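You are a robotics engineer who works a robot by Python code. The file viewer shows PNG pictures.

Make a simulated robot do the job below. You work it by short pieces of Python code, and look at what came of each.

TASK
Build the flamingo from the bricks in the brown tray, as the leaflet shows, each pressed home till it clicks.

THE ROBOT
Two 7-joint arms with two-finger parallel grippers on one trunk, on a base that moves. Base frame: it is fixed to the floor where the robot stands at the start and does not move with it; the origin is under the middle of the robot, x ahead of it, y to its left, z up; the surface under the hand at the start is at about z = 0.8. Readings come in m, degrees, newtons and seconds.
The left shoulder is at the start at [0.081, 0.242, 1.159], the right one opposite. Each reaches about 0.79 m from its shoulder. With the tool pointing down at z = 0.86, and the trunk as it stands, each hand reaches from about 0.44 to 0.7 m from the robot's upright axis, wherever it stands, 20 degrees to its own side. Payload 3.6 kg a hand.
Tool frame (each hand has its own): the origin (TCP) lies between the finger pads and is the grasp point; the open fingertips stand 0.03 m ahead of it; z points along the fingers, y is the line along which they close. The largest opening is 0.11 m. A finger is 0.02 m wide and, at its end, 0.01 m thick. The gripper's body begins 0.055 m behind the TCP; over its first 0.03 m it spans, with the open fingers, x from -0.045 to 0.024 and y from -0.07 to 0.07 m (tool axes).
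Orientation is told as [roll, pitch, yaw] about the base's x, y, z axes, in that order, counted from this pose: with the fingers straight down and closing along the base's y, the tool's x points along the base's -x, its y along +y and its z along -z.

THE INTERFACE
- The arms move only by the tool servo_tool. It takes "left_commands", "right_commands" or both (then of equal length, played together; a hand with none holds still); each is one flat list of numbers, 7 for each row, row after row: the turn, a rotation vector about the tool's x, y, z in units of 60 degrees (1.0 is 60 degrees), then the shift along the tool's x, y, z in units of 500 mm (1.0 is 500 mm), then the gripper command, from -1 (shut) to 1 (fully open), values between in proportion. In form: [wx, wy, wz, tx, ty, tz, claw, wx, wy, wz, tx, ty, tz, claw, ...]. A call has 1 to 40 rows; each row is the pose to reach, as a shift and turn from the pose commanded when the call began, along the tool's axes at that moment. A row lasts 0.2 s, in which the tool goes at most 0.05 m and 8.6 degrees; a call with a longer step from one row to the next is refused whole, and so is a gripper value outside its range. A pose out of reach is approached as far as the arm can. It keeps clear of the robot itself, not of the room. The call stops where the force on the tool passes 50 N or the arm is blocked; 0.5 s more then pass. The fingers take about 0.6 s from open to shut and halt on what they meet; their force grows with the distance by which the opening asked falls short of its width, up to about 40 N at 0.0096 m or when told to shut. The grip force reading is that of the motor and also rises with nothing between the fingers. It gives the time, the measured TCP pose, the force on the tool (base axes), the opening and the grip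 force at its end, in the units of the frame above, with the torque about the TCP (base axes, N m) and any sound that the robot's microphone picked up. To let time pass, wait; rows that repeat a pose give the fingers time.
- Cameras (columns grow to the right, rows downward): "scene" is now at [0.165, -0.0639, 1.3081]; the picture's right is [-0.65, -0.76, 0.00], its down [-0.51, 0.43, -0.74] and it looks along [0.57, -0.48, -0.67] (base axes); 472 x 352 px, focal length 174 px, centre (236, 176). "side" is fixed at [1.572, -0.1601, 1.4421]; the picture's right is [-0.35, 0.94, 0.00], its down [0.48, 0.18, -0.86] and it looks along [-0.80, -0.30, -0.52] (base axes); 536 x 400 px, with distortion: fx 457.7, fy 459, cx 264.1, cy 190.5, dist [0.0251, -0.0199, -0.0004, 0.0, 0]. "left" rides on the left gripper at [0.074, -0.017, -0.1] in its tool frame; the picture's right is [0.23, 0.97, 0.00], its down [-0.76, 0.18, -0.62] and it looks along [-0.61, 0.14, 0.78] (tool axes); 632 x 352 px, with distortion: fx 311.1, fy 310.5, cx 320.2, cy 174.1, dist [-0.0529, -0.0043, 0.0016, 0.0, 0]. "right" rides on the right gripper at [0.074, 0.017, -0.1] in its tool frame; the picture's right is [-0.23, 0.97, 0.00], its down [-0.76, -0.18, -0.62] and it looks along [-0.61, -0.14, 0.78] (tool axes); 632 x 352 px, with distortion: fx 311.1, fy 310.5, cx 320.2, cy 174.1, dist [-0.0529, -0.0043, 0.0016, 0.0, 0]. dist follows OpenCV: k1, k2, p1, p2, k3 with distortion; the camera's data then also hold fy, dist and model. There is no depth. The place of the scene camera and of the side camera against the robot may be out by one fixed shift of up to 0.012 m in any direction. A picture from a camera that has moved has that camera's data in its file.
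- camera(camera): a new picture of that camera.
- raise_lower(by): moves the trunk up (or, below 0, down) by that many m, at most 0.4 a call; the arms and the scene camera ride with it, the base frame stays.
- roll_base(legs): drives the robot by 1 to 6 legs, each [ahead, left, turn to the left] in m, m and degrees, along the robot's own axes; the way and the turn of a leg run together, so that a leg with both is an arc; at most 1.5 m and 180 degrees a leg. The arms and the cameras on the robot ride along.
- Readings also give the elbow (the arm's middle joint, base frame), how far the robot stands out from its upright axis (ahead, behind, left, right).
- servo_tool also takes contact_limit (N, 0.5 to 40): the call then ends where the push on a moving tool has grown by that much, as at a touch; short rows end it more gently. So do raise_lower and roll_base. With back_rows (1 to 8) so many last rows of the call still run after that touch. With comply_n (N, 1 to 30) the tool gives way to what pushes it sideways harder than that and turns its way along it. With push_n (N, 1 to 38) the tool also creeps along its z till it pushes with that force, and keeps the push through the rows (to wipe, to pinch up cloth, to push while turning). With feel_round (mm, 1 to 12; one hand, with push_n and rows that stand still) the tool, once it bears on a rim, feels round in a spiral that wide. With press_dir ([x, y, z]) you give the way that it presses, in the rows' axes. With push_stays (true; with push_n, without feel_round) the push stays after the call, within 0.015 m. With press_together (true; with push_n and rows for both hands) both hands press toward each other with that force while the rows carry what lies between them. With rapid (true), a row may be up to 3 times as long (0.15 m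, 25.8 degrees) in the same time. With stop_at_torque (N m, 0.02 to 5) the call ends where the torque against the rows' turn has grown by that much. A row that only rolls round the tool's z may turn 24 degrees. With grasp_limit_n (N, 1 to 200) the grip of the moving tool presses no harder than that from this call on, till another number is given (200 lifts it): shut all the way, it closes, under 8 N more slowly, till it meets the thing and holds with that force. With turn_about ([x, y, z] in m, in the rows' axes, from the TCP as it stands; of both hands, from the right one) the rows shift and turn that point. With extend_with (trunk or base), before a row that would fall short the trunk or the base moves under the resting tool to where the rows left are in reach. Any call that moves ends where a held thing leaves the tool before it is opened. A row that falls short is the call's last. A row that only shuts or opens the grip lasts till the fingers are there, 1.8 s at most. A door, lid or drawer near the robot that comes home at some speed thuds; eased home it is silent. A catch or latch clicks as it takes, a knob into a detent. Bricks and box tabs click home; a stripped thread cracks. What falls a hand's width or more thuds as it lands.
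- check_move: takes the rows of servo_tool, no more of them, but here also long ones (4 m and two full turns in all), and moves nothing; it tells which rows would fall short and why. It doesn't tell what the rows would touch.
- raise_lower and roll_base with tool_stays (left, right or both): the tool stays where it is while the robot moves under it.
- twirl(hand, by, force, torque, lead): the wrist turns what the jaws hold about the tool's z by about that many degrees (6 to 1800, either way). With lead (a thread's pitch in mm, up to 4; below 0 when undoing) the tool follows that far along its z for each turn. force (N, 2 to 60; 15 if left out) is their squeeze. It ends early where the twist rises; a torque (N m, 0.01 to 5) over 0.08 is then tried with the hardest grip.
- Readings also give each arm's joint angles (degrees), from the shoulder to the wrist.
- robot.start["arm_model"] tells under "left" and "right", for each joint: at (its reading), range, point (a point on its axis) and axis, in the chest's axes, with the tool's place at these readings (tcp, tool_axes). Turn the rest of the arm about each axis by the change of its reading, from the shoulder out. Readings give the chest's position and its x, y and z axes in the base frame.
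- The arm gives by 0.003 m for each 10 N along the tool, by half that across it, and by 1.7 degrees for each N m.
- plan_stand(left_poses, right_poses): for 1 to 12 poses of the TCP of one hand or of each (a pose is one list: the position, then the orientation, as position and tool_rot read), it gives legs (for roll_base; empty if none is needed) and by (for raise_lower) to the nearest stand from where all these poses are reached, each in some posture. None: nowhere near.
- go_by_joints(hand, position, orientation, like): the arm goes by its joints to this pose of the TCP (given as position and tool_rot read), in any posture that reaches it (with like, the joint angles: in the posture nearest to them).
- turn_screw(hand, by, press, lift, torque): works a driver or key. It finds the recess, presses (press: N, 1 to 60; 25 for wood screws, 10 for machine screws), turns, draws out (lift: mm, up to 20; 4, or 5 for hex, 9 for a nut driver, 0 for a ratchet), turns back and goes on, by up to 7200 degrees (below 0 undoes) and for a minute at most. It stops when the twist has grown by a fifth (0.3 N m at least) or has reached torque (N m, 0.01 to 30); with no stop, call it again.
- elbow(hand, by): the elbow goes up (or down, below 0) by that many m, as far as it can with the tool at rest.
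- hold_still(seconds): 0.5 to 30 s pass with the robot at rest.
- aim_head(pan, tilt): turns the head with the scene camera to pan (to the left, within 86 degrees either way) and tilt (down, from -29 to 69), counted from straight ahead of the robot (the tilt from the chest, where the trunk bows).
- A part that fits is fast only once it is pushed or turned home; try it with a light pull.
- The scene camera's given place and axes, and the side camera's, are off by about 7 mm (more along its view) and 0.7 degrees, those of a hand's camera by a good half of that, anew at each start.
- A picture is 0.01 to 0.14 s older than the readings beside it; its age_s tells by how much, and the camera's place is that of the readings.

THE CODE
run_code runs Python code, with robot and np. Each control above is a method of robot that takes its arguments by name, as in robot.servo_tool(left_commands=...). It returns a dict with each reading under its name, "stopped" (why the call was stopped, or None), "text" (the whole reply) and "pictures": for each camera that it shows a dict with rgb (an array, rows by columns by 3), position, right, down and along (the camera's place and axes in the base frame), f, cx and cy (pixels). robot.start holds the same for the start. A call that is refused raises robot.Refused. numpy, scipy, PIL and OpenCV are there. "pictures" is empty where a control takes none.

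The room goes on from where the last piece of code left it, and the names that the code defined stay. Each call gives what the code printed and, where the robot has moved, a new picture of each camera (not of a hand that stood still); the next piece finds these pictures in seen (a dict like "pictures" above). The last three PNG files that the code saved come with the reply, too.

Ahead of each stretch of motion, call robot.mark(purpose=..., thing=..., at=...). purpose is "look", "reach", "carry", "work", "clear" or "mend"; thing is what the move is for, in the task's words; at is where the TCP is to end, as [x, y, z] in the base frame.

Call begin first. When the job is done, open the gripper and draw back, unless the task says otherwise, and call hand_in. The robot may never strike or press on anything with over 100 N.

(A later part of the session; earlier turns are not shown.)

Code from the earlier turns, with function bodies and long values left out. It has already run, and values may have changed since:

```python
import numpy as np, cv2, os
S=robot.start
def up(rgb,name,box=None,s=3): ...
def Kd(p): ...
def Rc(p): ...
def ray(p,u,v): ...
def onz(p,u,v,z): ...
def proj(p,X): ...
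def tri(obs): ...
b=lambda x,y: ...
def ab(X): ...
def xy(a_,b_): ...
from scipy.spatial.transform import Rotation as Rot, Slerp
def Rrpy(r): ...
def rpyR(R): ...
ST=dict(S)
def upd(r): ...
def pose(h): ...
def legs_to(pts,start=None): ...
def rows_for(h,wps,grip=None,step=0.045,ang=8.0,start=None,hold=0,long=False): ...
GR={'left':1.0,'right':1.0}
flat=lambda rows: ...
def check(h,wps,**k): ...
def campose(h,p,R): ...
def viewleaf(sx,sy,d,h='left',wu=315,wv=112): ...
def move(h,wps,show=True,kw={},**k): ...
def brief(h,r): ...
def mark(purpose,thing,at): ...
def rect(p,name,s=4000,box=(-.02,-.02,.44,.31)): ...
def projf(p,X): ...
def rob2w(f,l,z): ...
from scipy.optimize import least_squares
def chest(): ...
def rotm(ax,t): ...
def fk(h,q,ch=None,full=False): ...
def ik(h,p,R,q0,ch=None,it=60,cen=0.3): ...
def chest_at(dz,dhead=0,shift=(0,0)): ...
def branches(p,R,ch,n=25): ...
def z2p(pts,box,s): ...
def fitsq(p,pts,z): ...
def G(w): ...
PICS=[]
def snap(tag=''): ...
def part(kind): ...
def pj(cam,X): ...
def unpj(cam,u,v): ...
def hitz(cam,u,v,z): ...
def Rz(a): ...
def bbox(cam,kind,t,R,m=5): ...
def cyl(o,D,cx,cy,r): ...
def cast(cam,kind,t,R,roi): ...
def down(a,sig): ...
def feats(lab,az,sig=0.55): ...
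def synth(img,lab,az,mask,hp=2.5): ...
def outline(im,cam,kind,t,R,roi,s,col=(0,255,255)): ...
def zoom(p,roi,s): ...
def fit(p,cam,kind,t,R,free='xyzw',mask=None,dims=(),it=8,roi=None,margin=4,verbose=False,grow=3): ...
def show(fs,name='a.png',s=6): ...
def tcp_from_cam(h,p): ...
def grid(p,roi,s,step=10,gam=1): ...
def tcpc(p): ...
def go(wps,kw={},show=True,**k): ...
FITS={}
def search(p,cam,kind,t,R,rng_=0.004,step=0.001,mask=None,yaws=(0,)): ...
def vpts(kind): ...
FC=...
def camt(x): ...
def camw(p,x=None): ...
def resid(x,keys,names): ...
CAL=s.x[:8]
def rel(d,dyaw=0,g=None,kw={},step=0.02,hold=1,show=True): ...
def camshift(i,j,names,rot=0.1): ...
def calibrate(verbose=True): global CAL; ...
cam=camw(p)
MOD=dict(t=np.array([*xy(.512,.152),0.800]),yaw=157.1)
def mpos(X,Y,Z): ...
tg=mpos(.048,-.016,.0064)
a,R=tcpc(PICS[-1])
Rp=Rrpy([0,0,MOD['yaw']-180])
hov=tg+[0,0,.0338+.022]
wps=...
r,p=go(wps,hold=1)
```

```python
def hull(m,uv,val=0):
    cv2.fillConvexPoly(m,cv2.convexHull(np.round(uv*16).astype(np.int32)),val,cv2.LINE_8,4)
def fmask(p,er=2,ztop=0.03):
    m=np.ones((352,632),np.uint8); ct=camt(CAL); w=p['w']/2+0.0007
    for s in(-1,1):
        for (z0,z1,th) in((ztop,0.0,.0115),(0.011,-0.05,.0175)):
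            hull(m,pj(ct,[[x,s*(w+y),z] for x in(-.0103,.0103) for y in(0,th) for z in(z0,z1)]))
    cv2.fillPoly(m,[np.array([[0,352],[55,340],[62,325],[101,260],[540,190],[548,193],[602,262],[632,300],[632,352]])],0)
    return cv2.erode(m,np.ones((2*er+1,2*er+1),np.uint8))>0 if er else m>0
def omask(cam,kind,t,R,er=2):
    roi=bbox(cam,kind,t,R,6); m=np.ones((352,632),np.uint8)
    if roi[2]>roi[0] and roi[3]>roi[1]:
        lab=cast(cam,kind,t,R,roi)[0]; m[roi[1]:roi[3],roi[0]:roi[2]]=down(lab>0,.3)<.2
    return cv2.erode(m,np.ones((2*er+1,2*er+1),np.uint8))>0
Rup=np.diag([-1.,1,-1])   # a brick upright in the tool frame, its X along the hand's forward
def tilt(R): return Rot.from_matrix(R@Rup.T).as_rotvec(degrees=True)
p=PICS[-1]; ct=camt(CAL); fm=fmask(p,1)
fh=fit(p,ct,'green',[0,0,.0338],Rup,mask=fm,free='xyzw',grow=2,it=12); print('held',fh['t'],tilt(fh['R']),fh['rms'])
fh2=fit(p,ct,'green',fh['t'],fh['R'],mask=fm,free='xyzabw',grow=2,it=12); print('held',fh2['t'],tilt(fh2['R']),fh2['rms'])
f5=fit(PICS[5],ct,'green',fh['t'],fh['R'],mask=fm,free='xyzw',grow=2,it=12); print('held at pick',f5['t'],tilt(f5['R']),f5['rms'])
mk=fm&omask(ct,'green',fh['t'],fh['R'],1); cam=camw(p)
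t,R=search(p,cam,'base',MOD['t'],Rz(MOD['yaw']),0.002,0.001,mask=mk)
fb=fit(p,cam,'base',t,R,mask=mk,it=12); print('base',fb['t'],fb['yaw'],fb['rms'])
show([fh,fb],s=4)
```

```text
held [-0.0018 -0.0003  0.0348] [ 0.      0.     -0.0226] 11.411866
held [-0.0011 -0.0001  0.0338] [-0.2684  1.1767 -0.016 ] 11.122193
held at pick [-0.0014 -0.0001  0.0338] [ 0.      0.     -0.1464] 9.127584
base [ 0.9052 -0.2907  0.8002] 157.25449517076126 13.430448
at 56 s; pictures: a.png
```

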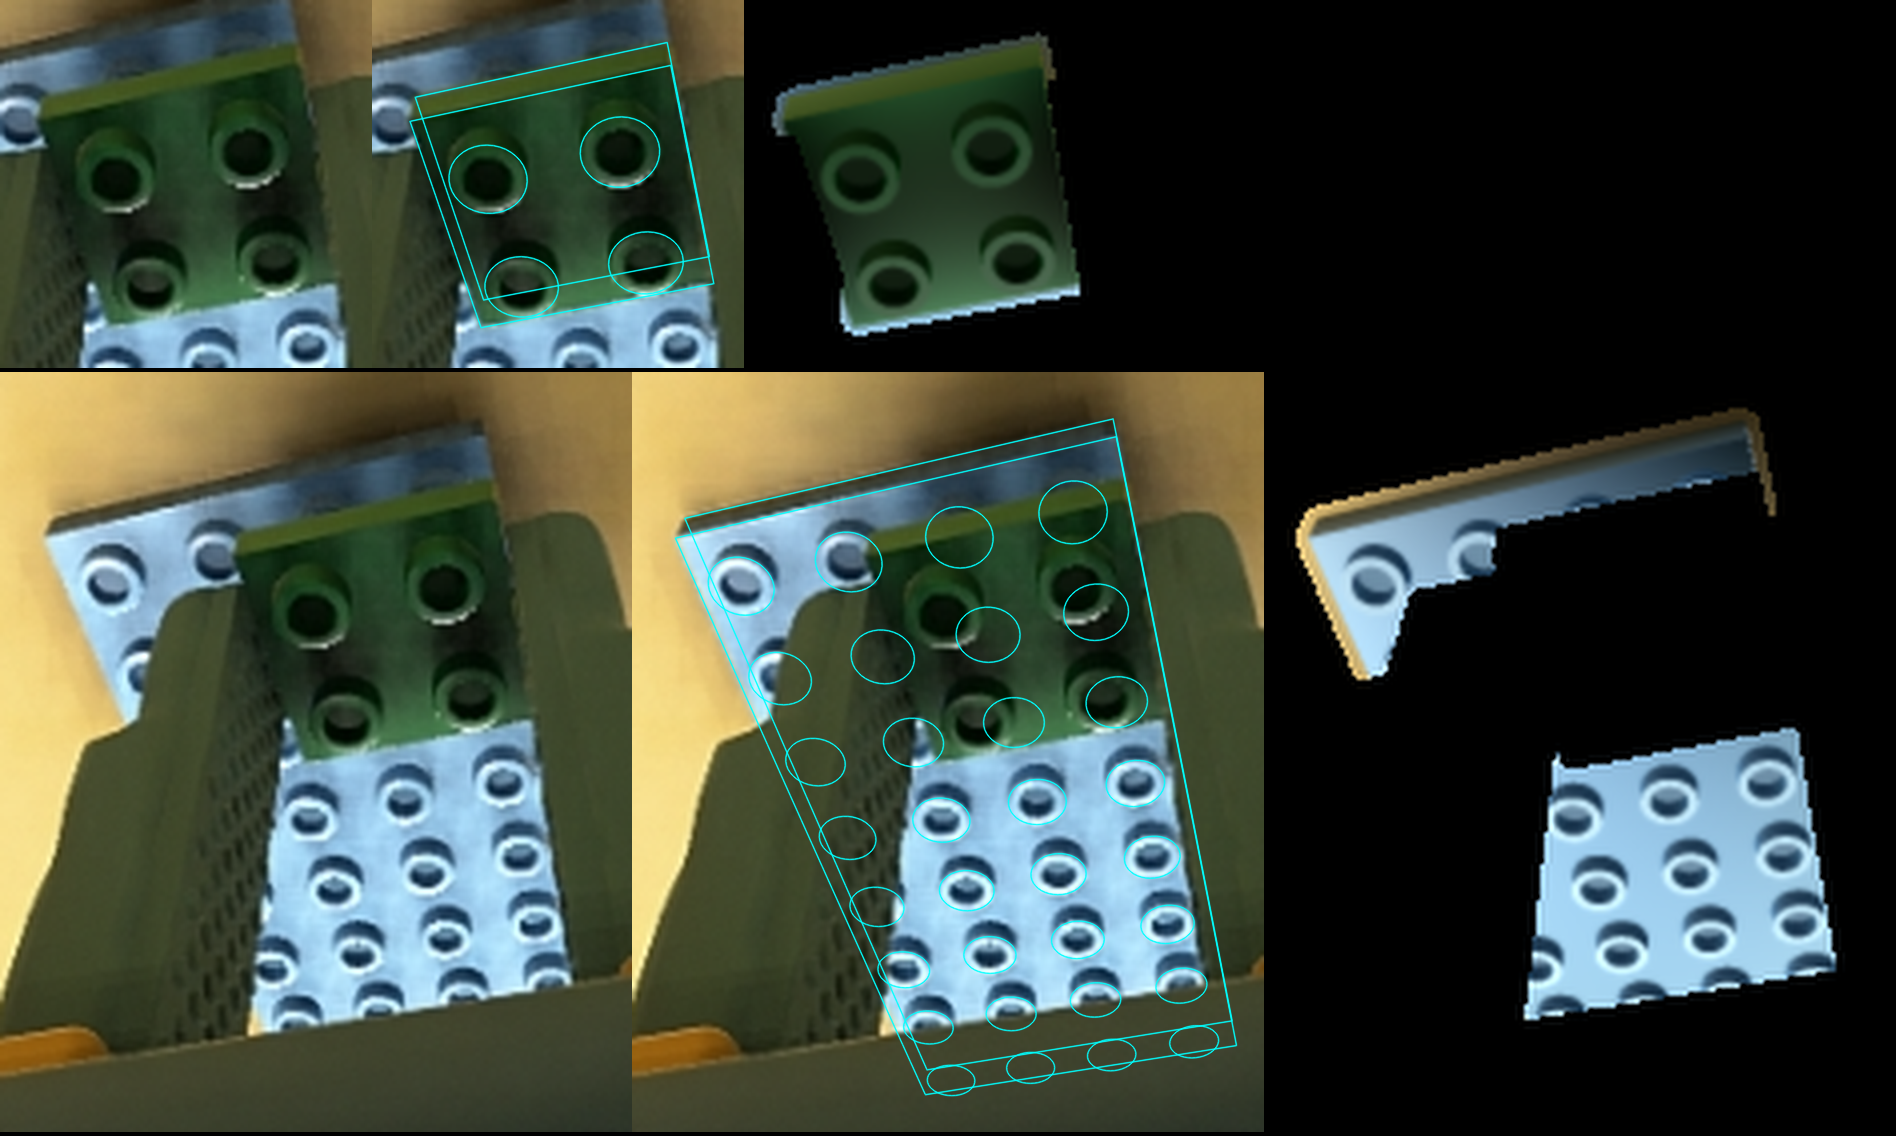

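```python
HELD=dict(kind='green',t=np.array([-0.0013,-0.0001,0.0338]),R=Rup.copy())
def setmod(f): MOD['t']=f['t'].copy(); MOD['yaw']=f['yaw']
def want(X,Y,Z,gap,dyaw=180):
    Rd=Rz(MOD['yaw']+dyaw)@HELD['R'].T
    return mpos(X,Y,Z)+[0,0,gap]-Rd@HELD['t'],Rd
def offset(p,X,Y,Z,dyaw=180):
    a,R=tcpc(p); d=Rz(MOD['yaw']).T@(a+R@HELD['t']-mpos(X,Y,Z))
    return (d*1000).round(2),Rot.from_matrix(Rz(MOD['yaw']).T@R@HELD['R']@Rz(dyaw).T).as_rotvec(degrees=True).round(2)
setmod(fb); TG=(.048,-.016,.0064); print(offset(p,*TG))
w=want(*TG,0.0062)
r,p=go([(w[0],w[1],None,.008)],hold=1)
fm=fmask(p,1); mk=fm&omask(ct,'green',HELD['t'],HELD['R'],1)
t,R=search(p,camw(p),'base',MOD['t'],Rz(MOD['yaw']),0.001,0.001,mask=mk)
fb=fit(p,camw(p),'base',t,R,mask=mk,it=12); print('base',fb['t'],fb['yaw'],fb['rms']); setmod(fb); print(offset(p,*TG))
show([fb],s=4)
```

```text
(array([ 3.8 , -0.17, 21.73]), array([-0.36,  0.16, -0.18]))
t 58.3 stop None pos [0.8661, -0.255, 0.845] rot [-0.1, 0.0, -23.1] F [0.4, 0.0, -0.3] T [0.0, 0.0, -0.01] w 0.0311 gf 19.2
  >> right joints allow a turn about the tool's z of: [110.0, -270.0]
  pic 7 cam-tcp [ 0.8673 -0.2556  0.8462] [ -0.2   -0.17 -22.98] err mm [ 1.4  1.2 -0.4] q [-18.7, 128.9, 21.5, 74.6, 152.1, -88.0, 66.9]
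base [ 0.9051 -0.2899  0.7998] 157.2925493910631 13.114033
(array([-1.3 , -0.81,  6.18]), array([ 0.2 ,  0.17, -0.28]))
at 58 s; pictures: scene, right, side
```

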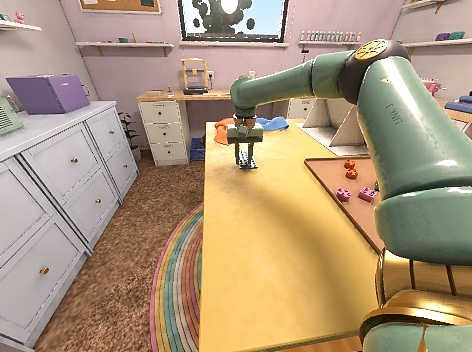

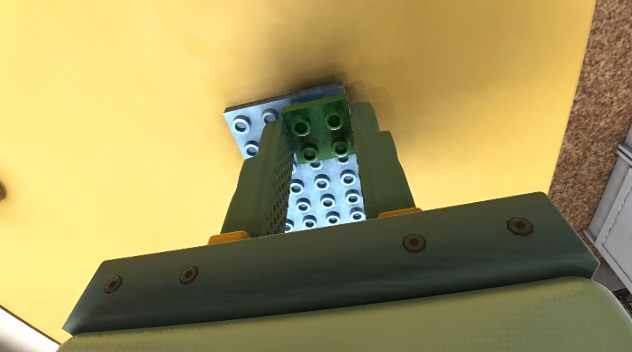

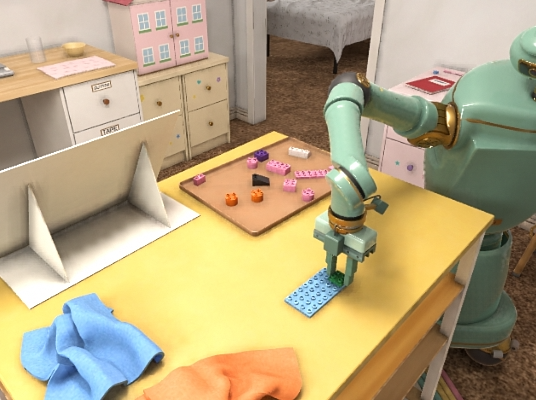

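```python
def remeasure(p,kind='base',T=(0,0,0),dyaw=0,extra=(),rs=0.001,free='xyzw',pr=True):
    mk=fmask(p,1)&omask(ct,HELD['kind'],HELD['t'],HELD['R'],1) if HELD else fmask(p,1)
    cam=camw(p); t,R=mpos(*T),Rz(MOD['yaw']+dyaw)
    for k2,T2,d2 in extra: mk&=omask(cam,k2,mpos(*T2),Rz(MOD['yaw']+d2),2)
    if rs: t,R=search(p,cam,kind,t,R,rs,0.001,mask=mk)
    f=fit(p,cam,kind,t,R,mask=mk,it=12,free=free)
    MOD['yaw']=(f['yaw']-dyaw)%360; MOD['t']=f['t']-Rz(MOD['yaw'])@np.array(T)
    if pr: print('model',MOD['t'],round(MOD['yaw'],2),'rms',round(f['rms'],1))
    return f
w=want(*TG,0.0045)
r,p=go([(w[0],w[1],None,.008)],hold=1)
fb=remeasure(p); print(offset(p,*TG)); show([fb],s=4)
```

```text
t 58.9 stop None pos [0.8648, -0.2549, 0.8456] rot [0.0, 0.3, -22.5] F [0.4, 0.0, -0.3] T [-0.01, 0.04, 0.04] w 0.0311 gf 19.3
  >> right joints allow a turn about the tool's z of: [110.0, -270.0]
  pic 8 cam-tcp [ 0.8665 -0.2549  0.8446] [ -0.04   0.27 -22.5 ] err mm [0.6 1.1 0.1] q [-18.8, 128.6, 21.5, 74.6, 152.3, -88.3, 66.4]
model [ 0.9053 -0.2879  0.7994] 157.21 rms 13.4
(array([-0.55,  0.73,  5.  ]), array([ 0.04, -0.27,  0.29]))
at 59 s; pictures: scene, side
```

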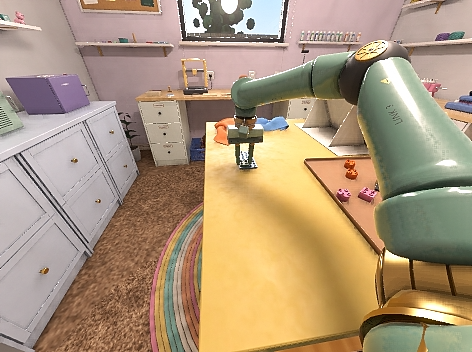

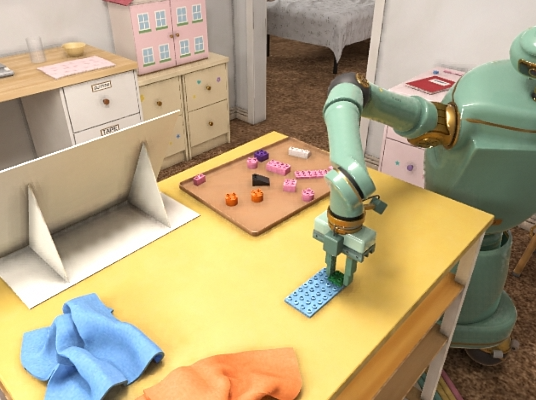

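```python
def press(n=20,feel=2,rows=3,**kw):
    k=dict(push_n=n,**kw)
    if feel: k['feel_round']=feel
    r=upd(robot.servo_tool(right_commands=[0,0,0,0,0,0,GR['right']]*rows,**k)); brief('right',r)
    p=snap(); a,R=tcpc(p); print('  pic',len(PICS)-1,'cam-tcp',a,rpyR(R).round(2),'keys',[k for k in r if k not in S])
    return r,p
mark('work','green plate',want(*TG,0)[0])
r,p=press(18,2)
fb=remeasure(p,rs=0.002); print(offset(p,*TG))
fh=fit(p,ct,'green',HELD['t'],HELD['R'],mask=fmask(p,1),free='xyzw',grow=2,it=12); print('held',fh['t'],tilt(fh['R']),fh['rms'])
up(p['rgb'],'a.png',(200,50,420,240),6)
```

```text
t 75.8 stop None pos [0.8628, -0.2565, 0.8401] rot [-0.4, -0.1, -21.6] F [1.3, -0.3, 8.0] T [-0.11, 0.02, -0.04] w 0.0311 gf 19.0
  >> left_mean force: [0.02, 0.01, 0.01]
  >> right_mean force: [0.17, -0.2, 8.1]
  >> right joints allow a turn about the tool's z of: [110.0, -260.0]
  >> the right tool went since the first touch: [-0.0018, 0.0, -0.0035]
  pic 9 cam-tcp [ 0.864  -0.257   0.8403] [ -0.47  -0.22 -21.6 ] keys ['left_mean force', 'right_mean force', "right joints allow a turn about the tool's z of", 'the right tool went since the first touch']
model [ 0.9038 -0.2902  0.7999] 158.49 rms 13.3
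(array([-0.27,  0.13,  0.25]), array([ 0.47,  0.22, -0.09]))
held [-0.001  -0.0001  0.033 ] [0.     0.     0.1415] 12.31072
at 76 s; pictures: scene, right, side, a.png
```

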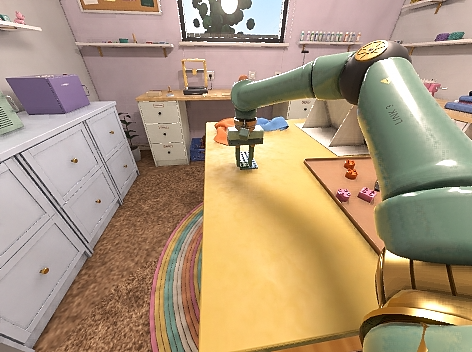

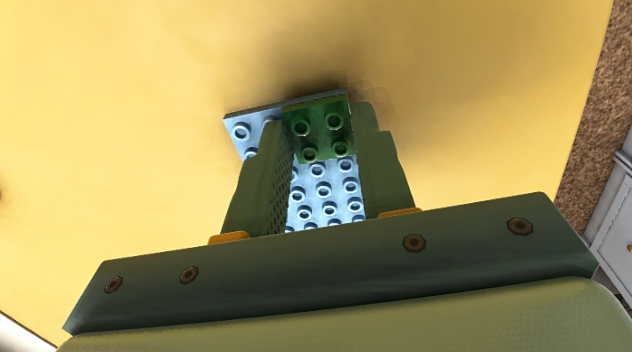

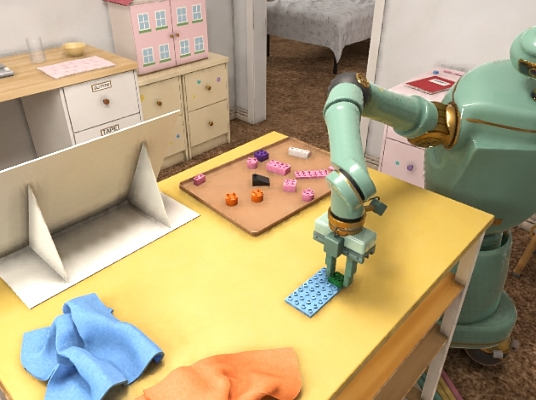

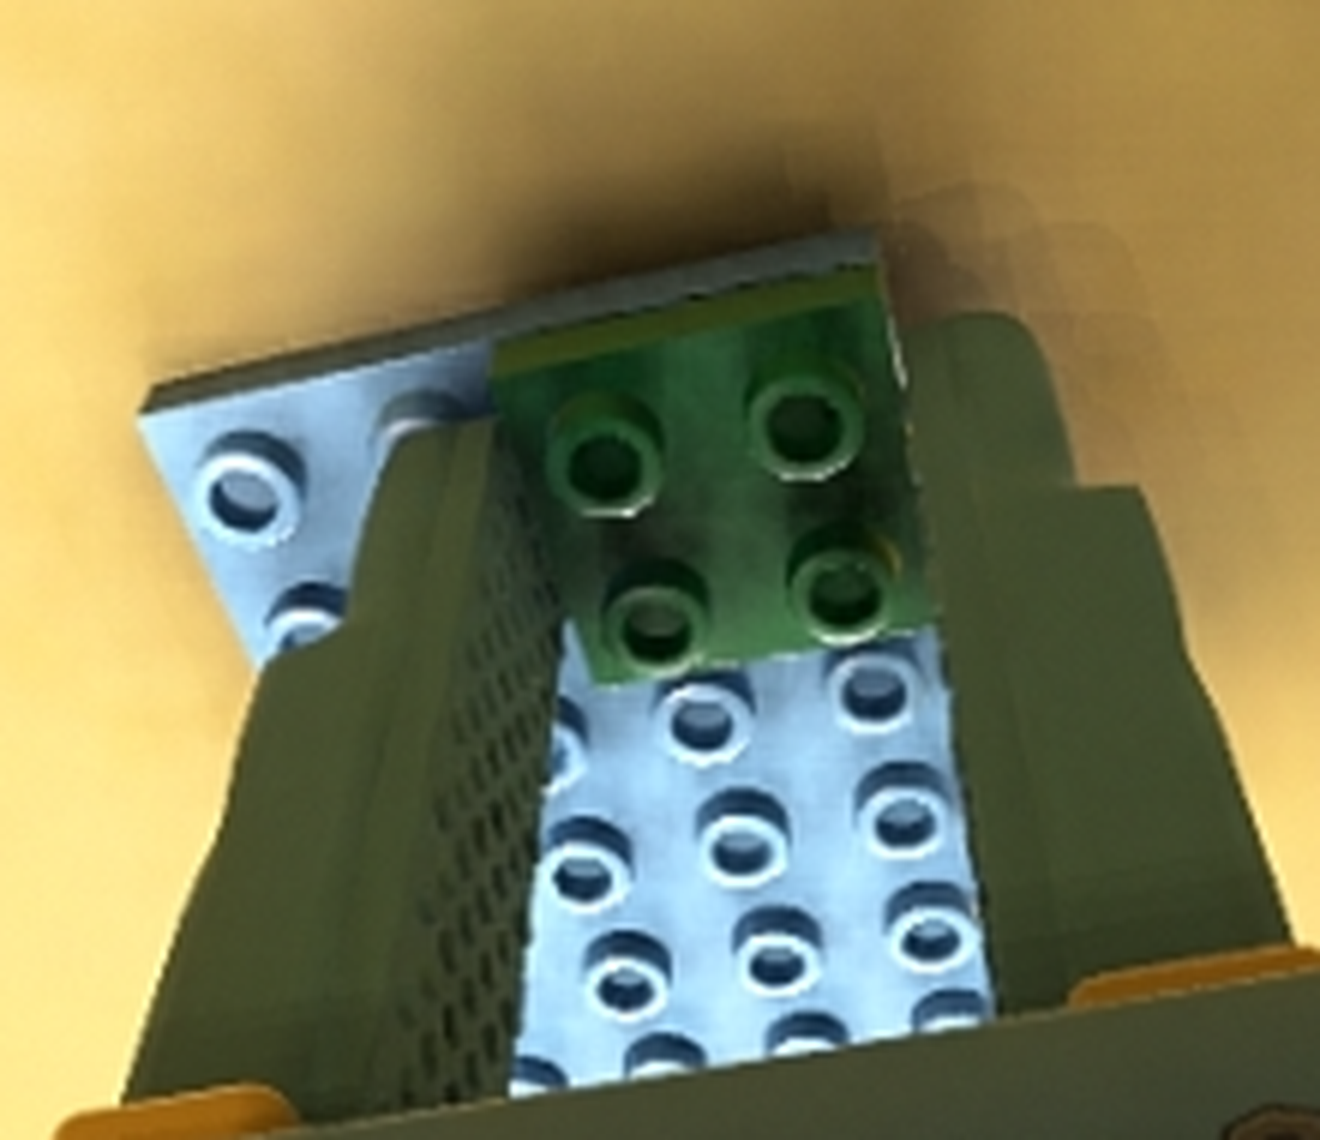

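```python
a,R=tcpc(PICS[-1]); Rp=Rrpy([0,0,MOD['yaw']-180]); top=mpos(.048,-.016,.0064+.0064+.0039)+[0,0,.03]
mark('work','green plate',top)
HELD=None
r,p=go([(a+[0,0,.0015],R,G(.038)),(a+[0,0,.0025],R,G(.038)),(top+[0,0,.006],Rp,G(.038),.006),(top+[0,0,.005],Rp,G(.02)),(top+[0,0,.004],Rp,G(.007))],hold=1)
up(p['rgb'],'a.png',(200,50,420,240),5)
r,p=press(24,0,rows=3)
up(p['rgb'],'b.png',(200,50,420,240),5)
```

```text
t 77.9 stop None pos [0.864, -0.256, 0.8473] rot [0.6, 0.2, -22.5] F [0.6, 0.5, 0.9] T [0.07, 0.03, -0.02] w 0.0071 gf 0.1
  >> right joints allow a turn about the tool's z of: [110.0, -270.0]
  pic 10 cam-tcp [ 0.8648 -0.2575  0.8461] [  0.5    0.25 -22.61] err mm [-0.2  0.2 -4.4] q [-17.8, 128.5, 20.6, 74.9, 152.9, -87.8, 65.8]
t 78.6 stop None pos [0.8633, -0.2549, 0.8471] rot [0.5, -0.1, -22.6] F [0.3, -2.3, 22.7] T [-0.27, 0.07, -0.02] w 0.007 gf 1.1
  >> left_mean force: [-0.04, -0.09, 0.03]
  >> right_mean force: [-0.31, -1.47, 14.04]
  >> right joints allow a turn about the tool's z of: [110.0, -260.0]
  >> heard: click
  pic 11 cam-tcp [ 0.8652 -0.2564  0.8467] [  0.37  -0.04 -22.6 ] keys ['left_mean force', 'right_mean force', "right joints allow a turn about the tool's z of", 'heard']
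at 79 s; pictures: scene, right, side, a.png, b.png
```

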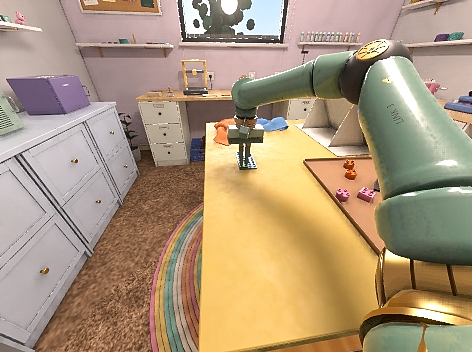

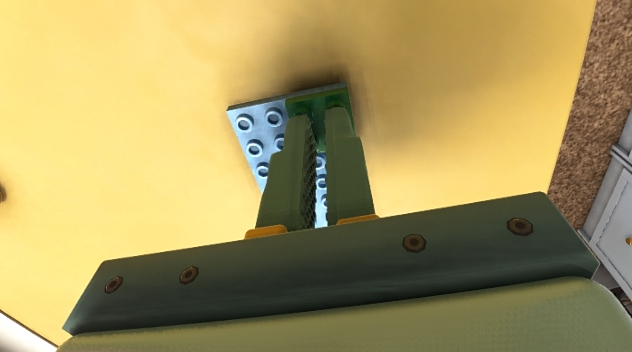

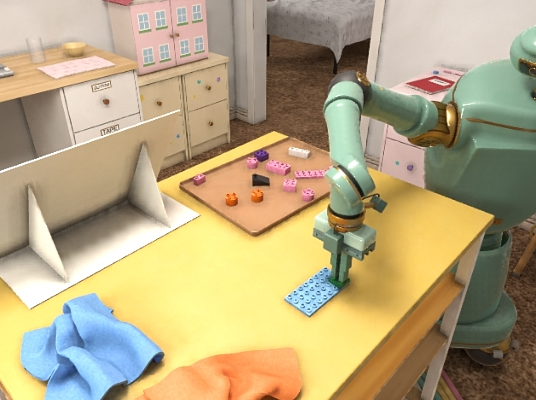

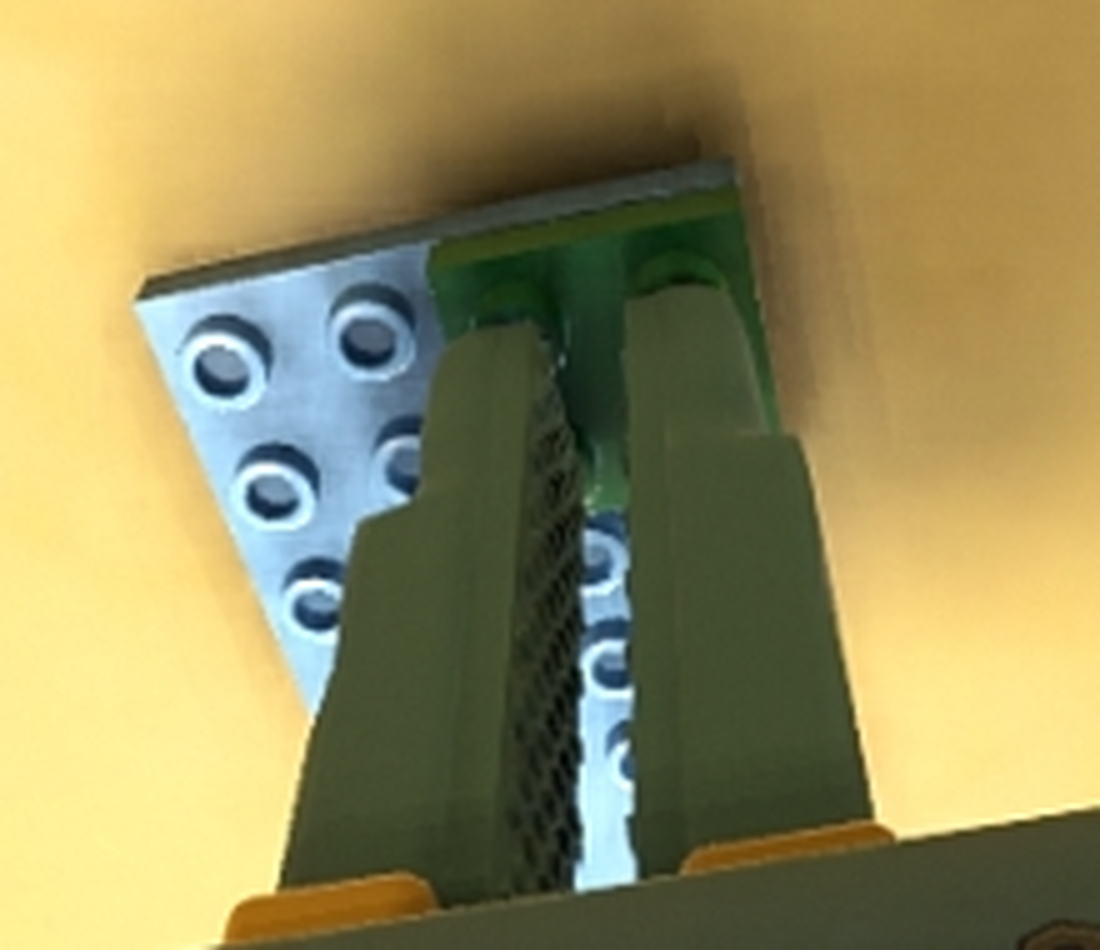

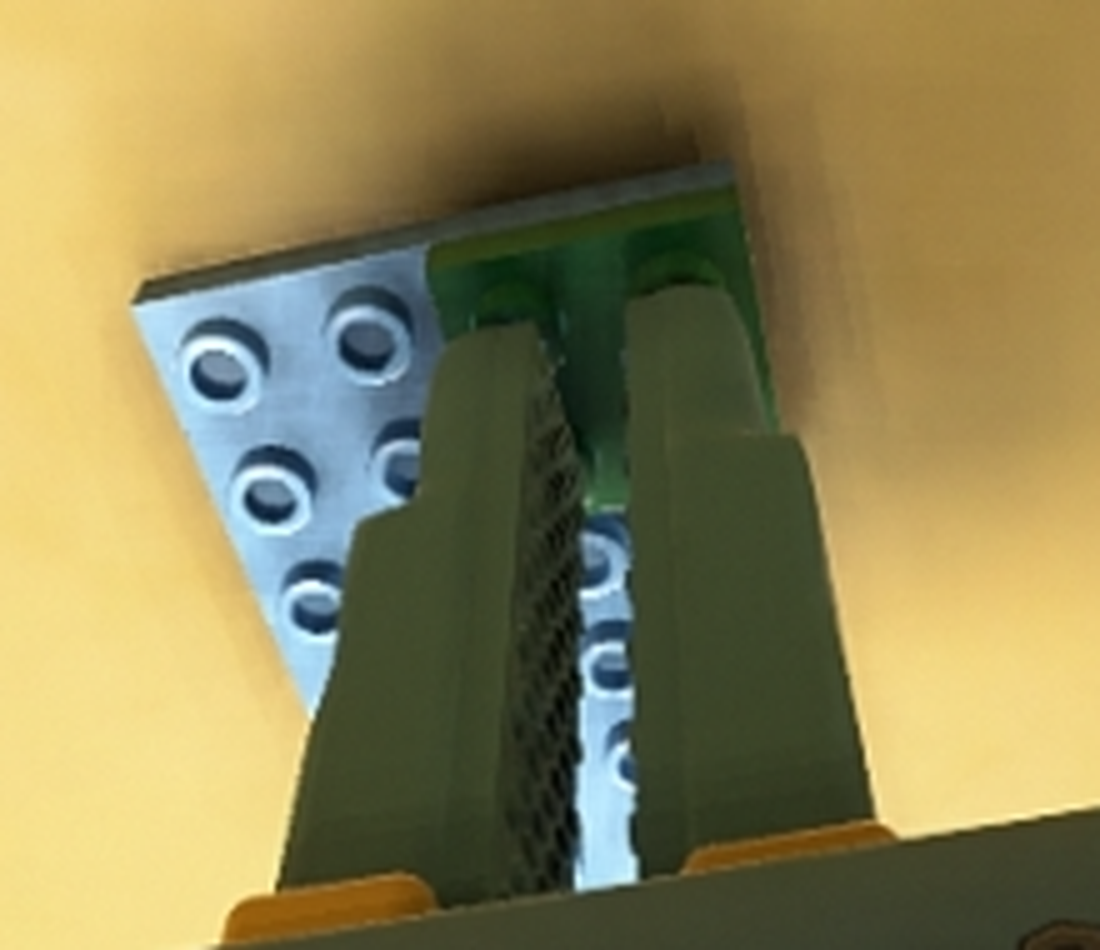

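```python
def arc(a,b_,R,Rb,zc,g=None,up_=0.025):
    """up, across at height zc, down"""
    d=b_-a; m1=a+d*.12; m2=a+d*.88; m1[2]=zc; m2[2]=max(zc-.005,b_[2]+.008)
    sl=Slerp([0,1],Rot.from_matrix([R,Rb]))
    return [(a+[0,0,up_],R,None,.015),(m1,sl(.1).as_matrix(),None,.03),(m2,sl(.92).as_matrix(),g,.04),(b_,Rb,g,.02)]
OB={'orA':dict(kind='round',t=np.array([.6356,-.5214,.803]),yaw=-44.2),'orB':dict(kind='round',t=np.array([.6753,-.576,.803]),yaw=37.2)}
def locate(p,n,rs=0.002,yaws=(0,),free='xyzw',step=0.001,excl=()):
    o=OB[n]; cam=camw(p); mk=fmask(p,1); t,R=o['t'].copy(),Rz(o['yaw'])
    for e in excl: mk&=omask(cam,OB[e]['kind'],OB[e]['t'],Rz(OB[e]['yaw']),3)
    if rs: t,R=search(p,cam,o['kind'],t,R,rs,step,mask=mk,yaws=yaws)
    f=fit(p,cam,o['kind'],t,R,mask=mk,it=12,free='xyw')
    g=fit(p,cam,o['kind'],f['t'],f['R'],mask=mk,it=12,free=free)
    a,Rt=tcpc(p); print(n,f['t'],round(f['yaw'],2),'rms',round(f['rms'],1),'| free z',g['t'],round(g['yaw'],2),'in tool',(Rt.T@(g['t']-a)*1000).round(1))
    o['t'],o['yaw']=f['t'],f['yaw']; return f
a,R=tcpc(PICS[-1]); o=OB['orA']; hv=o['t']+[0,0,.064]
wps=arc(a,hv,R,Rrpy([0,0,o['yaw']]),0.895,G(.046)); print(check('right',wps))
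mark('reach','orange round brick',o['t']+[0,0,.0365])
r,p=go(wps,hold=1)
f=locate(p,'orA'); f2=locate(p,'orB'); show([f,f2],s=4)
```

```text
every row is in reach
t 82.7 stop None pos [0.6365, -0.5215, 0.8576] rot [0.0, 0.7, -43.9] F [0.7, 0.2, 0.2] T [0.01, 0.01, 0.0] w 0.0455 gf 0.0
  >> right joints allow a turn about the tool's z of: [130.0, -280.0]
  pic 12 cam-tcp [ 0.6372 -0.5224  0.8563] [ -0.09   0.57 -43.88] err mm [  1.6  -1.  -10.7] q [71.7, 122.0, -61.1, 88.1, 143.4, -100.7, 62.7]
orA [ 0.6347 -0.5217  0.803 ] -44.11 rms 6.4 | free z [ 0.6348 -0.5217  0.8028] -44.11 in tool [ 1.7 -1.1 53.5]
orB [ 0.6746 -0.5763  0.803 ] 37.06 rms 8.0 | free z [ 0.6746 -0.5764  0.803 ] 37.03 in tool [-64.9 -12.9  52.7]
at 83 s; pictures: scene, right, side, a.png
```

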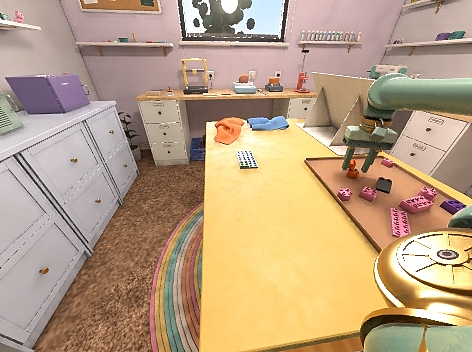

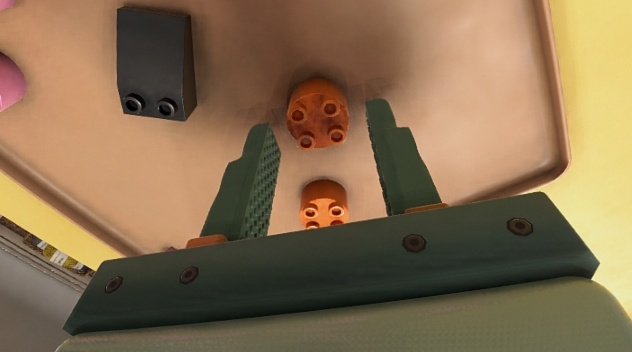

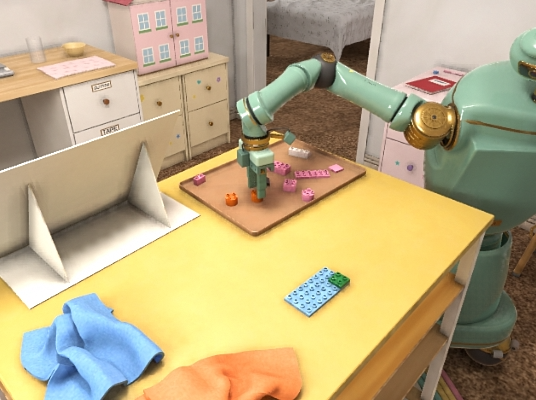

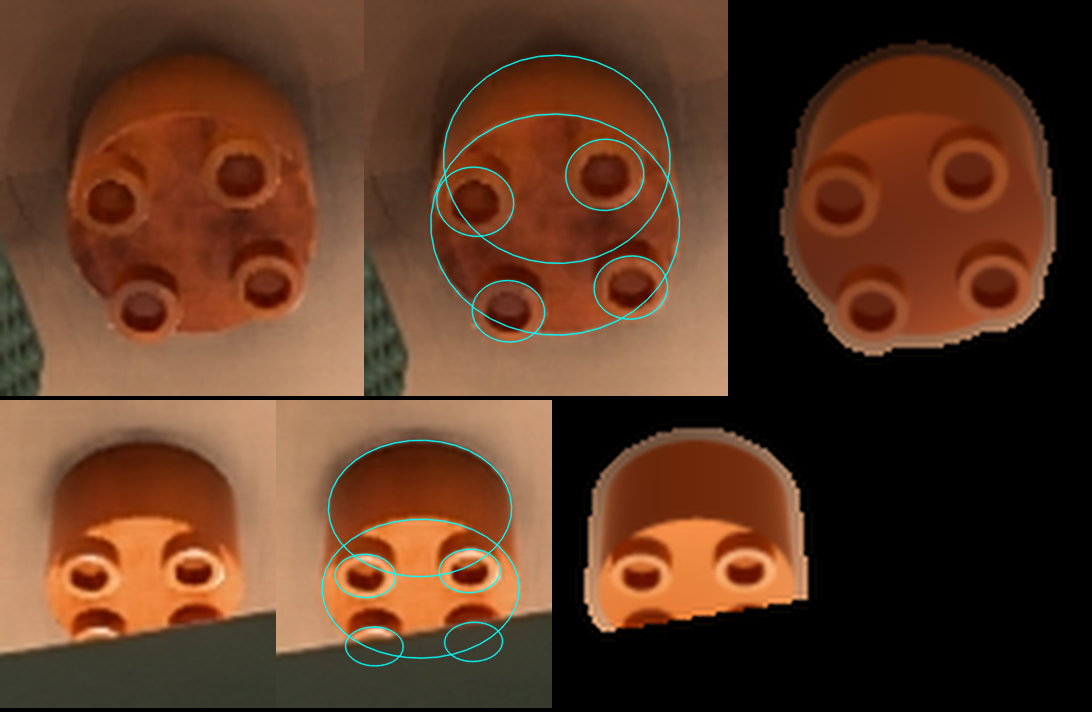

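```python
FITS[12,'orA']=f; FITS[12,'orB']=f2
def go(wps,kw={},show=True,**k):
    a,R=tcpc(PICS[-1]); F=ST['right_ft_force'][2]
    if F>2.5: a=a-[0,0,0.00047*F]
    r=move('right',wps,kw=kw,show=False,start=(a,R),**k)
    p=snap(); a,R=tcpc(p)
    if show:
        print('t',r['t'],'stop',r['stopped'],'F',r['right_ft_force'],'w',r['right_grip_width'],'gf',r['right_grip_force'],'heard',r.get('heard'))
        print('  pic',len(PICS)-1,'cam-tcp',a,rpyR(R).round(2),'err mm',((a-np.array(wps[-1][0]))*1000).round(1),'q',r['right_joint angles'])
        for l in r['text'].split('\n'):
            if ':' not in l or 'reach' in l: print('  >>',l)
    return r,p
def held(p,kind,t0,R0_=None,free='xyzw',rs=0):
    R0_=Rup if R0_ is None else R0_; t0=np.array(t0,float); mk=fmask(p,1)
    if rs: t0,R0_=search(p,ct,kind,t0,R0_,rs,.001,mask=mk)
    f=fit(p,ct,kind,t0,R0_,mask=mk,free=free,grow=2,it=14); print('held',(f['t']*1000).round(2),tilt(f['R']).round(2),'rms',round(f['rms'],1)); return f
o=OB['orA']; g=o['t']+[0,0,.0368]; Rg=Rrpy([0,0,o['yaw']])
r,p=go([(g,Rg,G(.040),.008),(g,Rg,None),(g,Rg,-1)],kw=dict(grasp_limit_n=35),hold=1)
fh=held(p,'round',[0,0,.0368],rs=.001); f2=locate(p,'orB'); show([fh],s=5)
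```

```text
t 84.7 stop None F [-0.2, 0.2, 0.7] w 0.0304 gf 31.4 heard None
  pic 13 cam-tcp [ 0.6337 -0.5215  0.8393] [ -0.36   0.08 -44.42] err mm [-1.   0.2 -0.5] q [73.1, 122.1, -64.4, 90.3, 140.6, -96.8, 62.4]
held [-0.81 -0.09 35.82] [ 0.    0.   -0.21] rms 7.4
orB [ 0.6742 -0.5766  0.803 ] 35.17 rms 5.8 | free z [ 0.6745 -0.5769  0.8026] 51.5 in tool [-68.  -10.8  36.7]
at 85 s; pictures: scene, right, side, a.png
```

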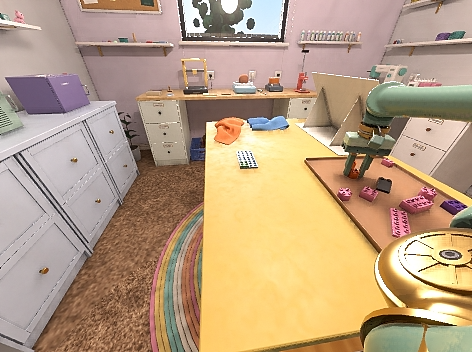

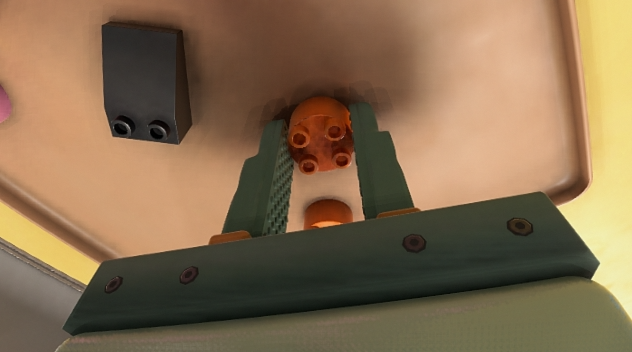

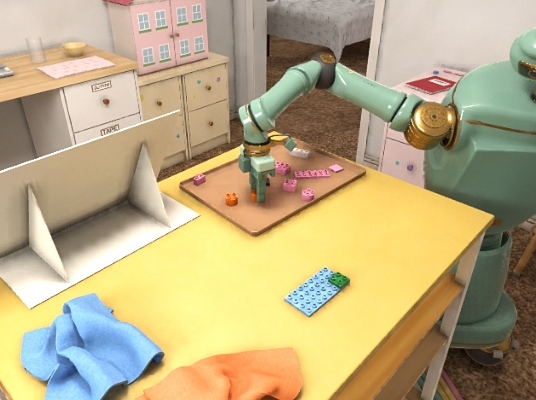

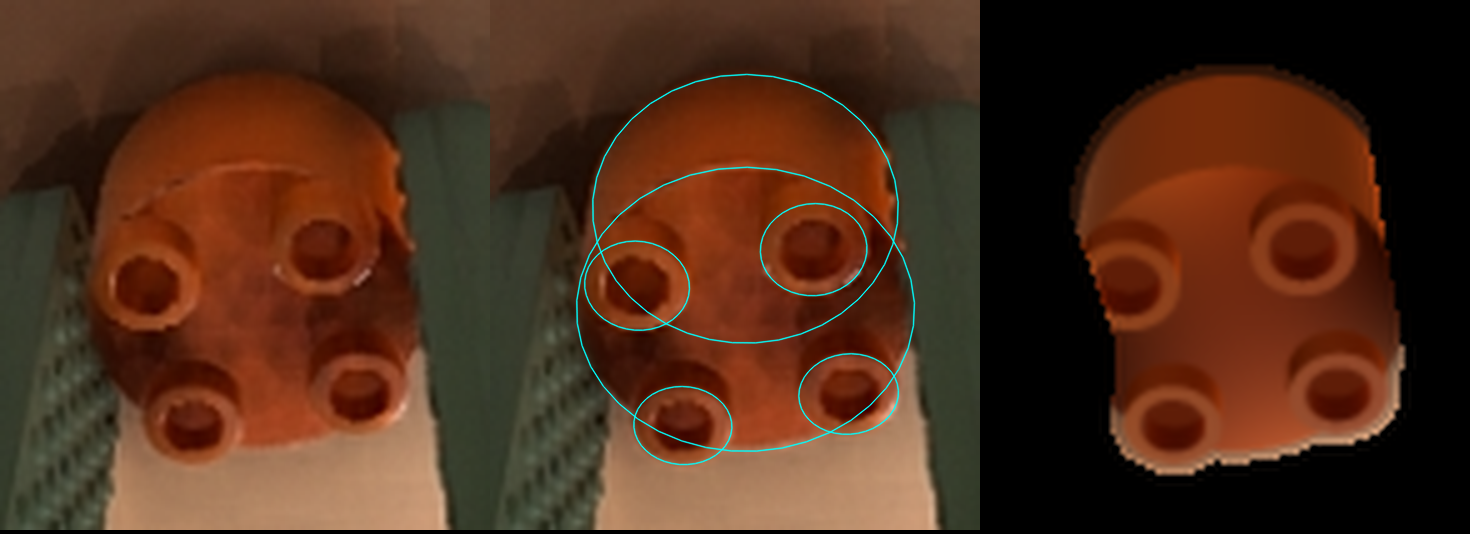

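```python
OB['orB'].update(t=np.array([.6748,-.5762,.803]),yaw=37.2)
HELD=dict(kind='round',t=np.array([-0.0009,-0.0001,0.0360]),R=fh['R'])
TG=(0,0,.0064); MOD['t']=np.array([.9045,-.2902,.8]); MOD['yaw']=158.3
GRN=('green',(.048,-.016,.0064),0)
a,R=tcpc(PICS[-1]); w=want(*TG,0.011)
wps=arc(a,w[0],R,w[1],0.885,up_=.028); print(check('right',wps))
mark('carry','orange round brick',want(*TG,0)[0])
r,p=go(wps,hold=1)
fh=held(p,'round',HELD['t'],HELD['R'])
fb=remeasure(p,extra=[GRN],rs=.002); print(offset(p,*TG)); show([fh,fb],s=4)
```

```text
every row is in reach
t 88.1 stop None F [-0.1, 0.5, -0.2] w 0.0304 gf 32.7 heard None
  pic 14 cam-tcp [ 0.9043 -0.2893  0.8534] [  0.16  -0.32 -21.89] err mm [ 0.6  0.5 -0. ] q [-29.4, 128.6, 32.9, 56.8, 153.9, -97.8, 60.9]
held [-0.8  -0.17 35.76] [ 0.    0.   -0.43] rms 12.3
model [ 0.9041 -0.2899  0.7981] 156.29 rms 13.2
(array([-1.03, -0.67, 12.86]), array([-0.16,  0.31,  2.03]))
at 88 s; pictures: scene, right, side
```

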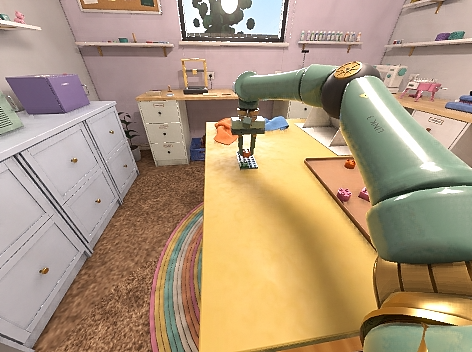

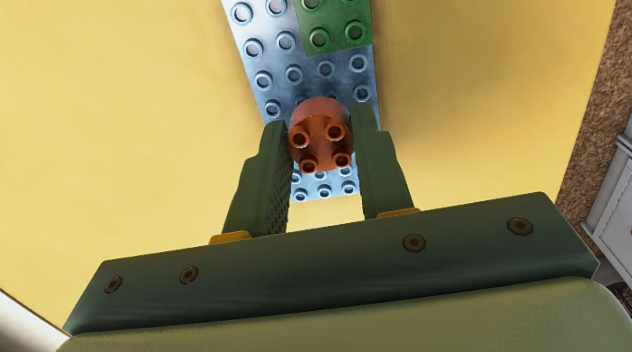

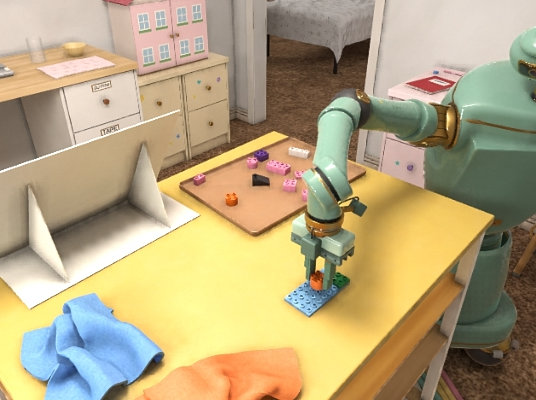

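```python
show([fb],'f1.png',s=4)
f6=fit(p,camw(p),'base',fb['t'],fb['R'],mask=fmask(p,1)&omask(ct,'round',HELD['t'],HELD['R'],1)&omask(camw(p),'green',mpos(*GRN[1]),Rz(MOD['yaw']),2),free='xyzabw',it=12)
print(f6['t'],f6['yaw'],Rot.from_matrix(f6['R']@fb['R'].T).as_rotvec(degrees=True),f6['rms'])
print(os.listdir('.'))
```

```text
[ 0.9041 -0.2899  0.7983] 156.25024443343142 [ 0.1304  0.1219 -0.0364] 13.037185
['now.json', '.link', '.new', 'a.png', '.mark', 'c.png', '.shown', 'printed.txt', 'pics', 'f1.png', 'b.png']
at 88 s; pictures: none, as the robot has not moved
```

View /workdir/runs/start0/f1.png

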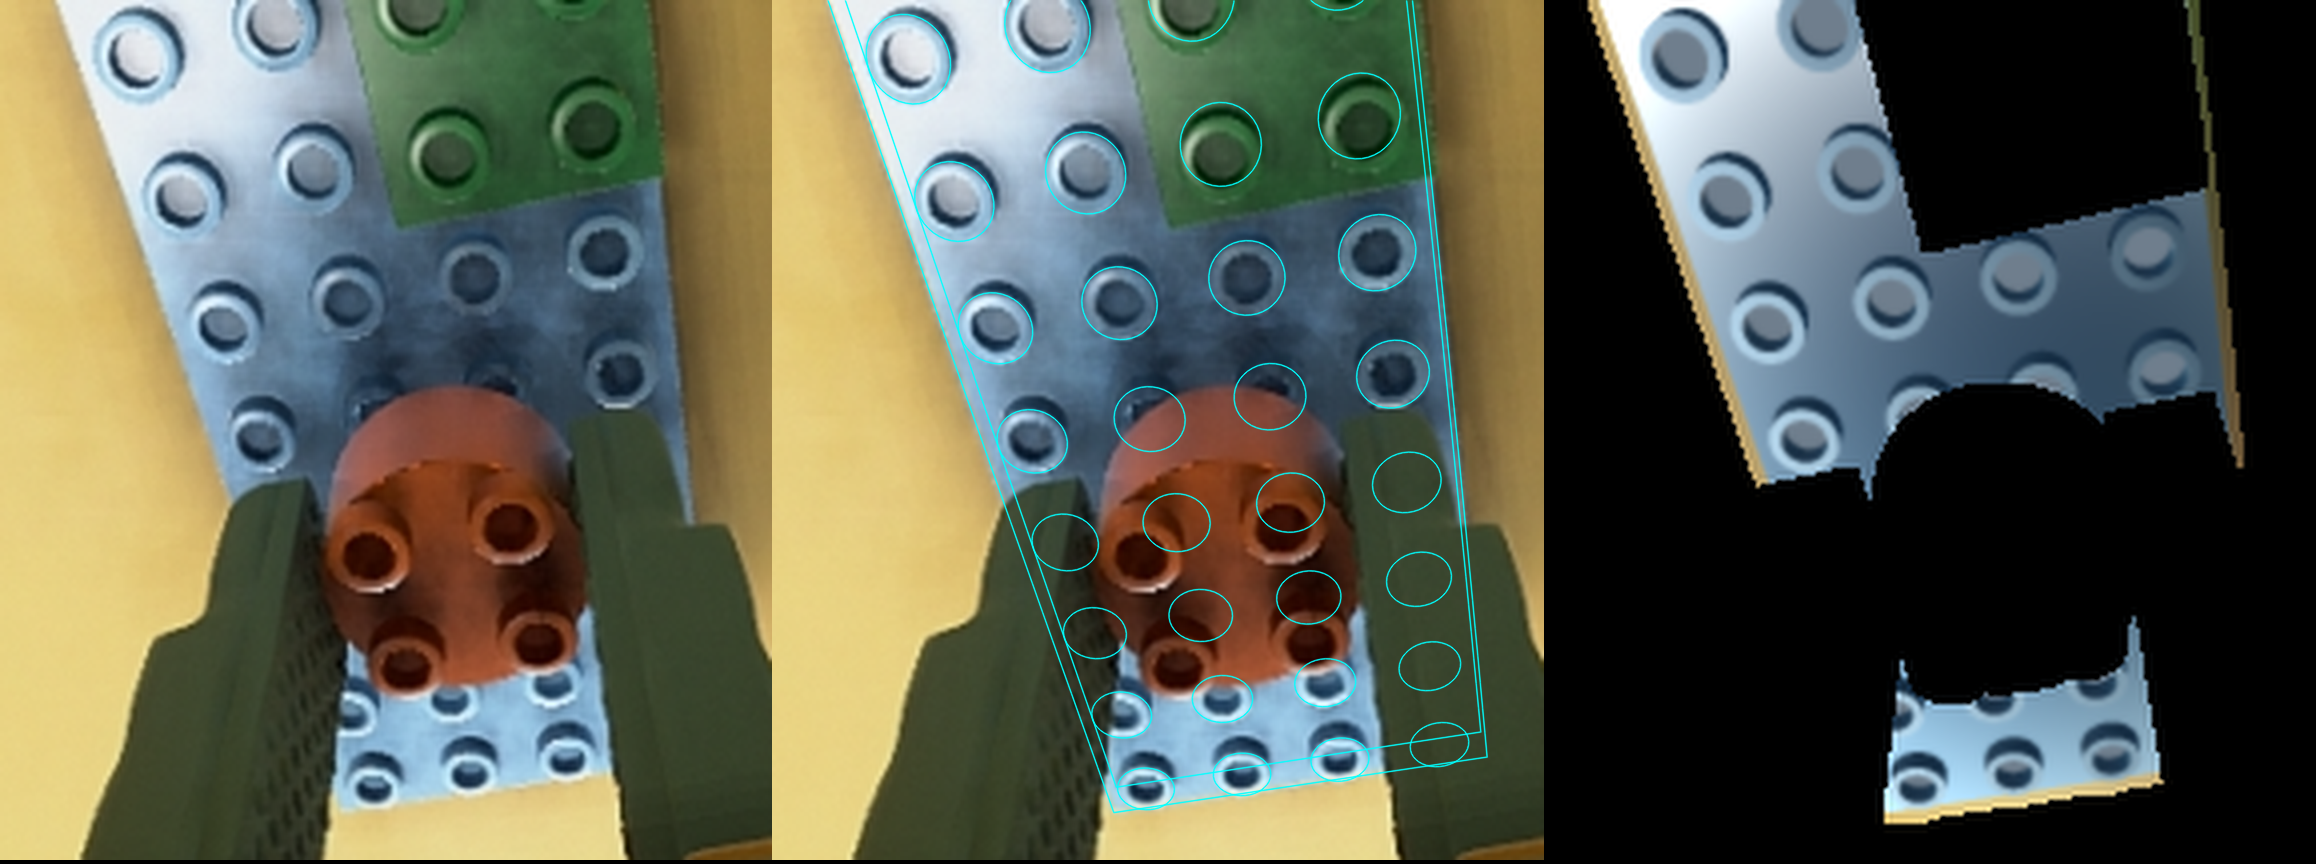

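```python
_show=show
def show(fs,name='a.png',s=5):
    w=max(f['roi'][2]-f['roi'][0] for f in fs)*3; h=sum(f['roi'][3]-f['roi'][1] for f in fs)
    _show(fs,name,max(1,min(s,1900//w,1900//h)))
HELD['R']=Rot.from_matrix([HELD['R'],fh['R']]).mean().as_matrix()
w=want(*TG,0.005)
r,p=go([(w[0],w[1],None,.005)],hold=1)
fb=remeasure(p,extra=[GRN],rs=.002); print(offset(p,*TG))
```

```text
t 89.2 stop None F [0.9, -0.5, 0.2] w 0.0304 gf 31.9 heard None
  pic 15 cam-tcp [ 0.9021 -0.2895  0.8468] [  0.11  -0.25 -23.71] err mm [-1.3 -0.1  1.3] q [-29.5, 128.3, 32.3, 57.7, 153.5, -96.5, 62.4]
model [ 0.9032 -0.29    0.7984] 156.3 rms 13.5
(array([0.11, 0.04, 6.04]), array([-0.11,  0.25,  0.3 ]))
at 89 s; pictures: scene, right, side
```

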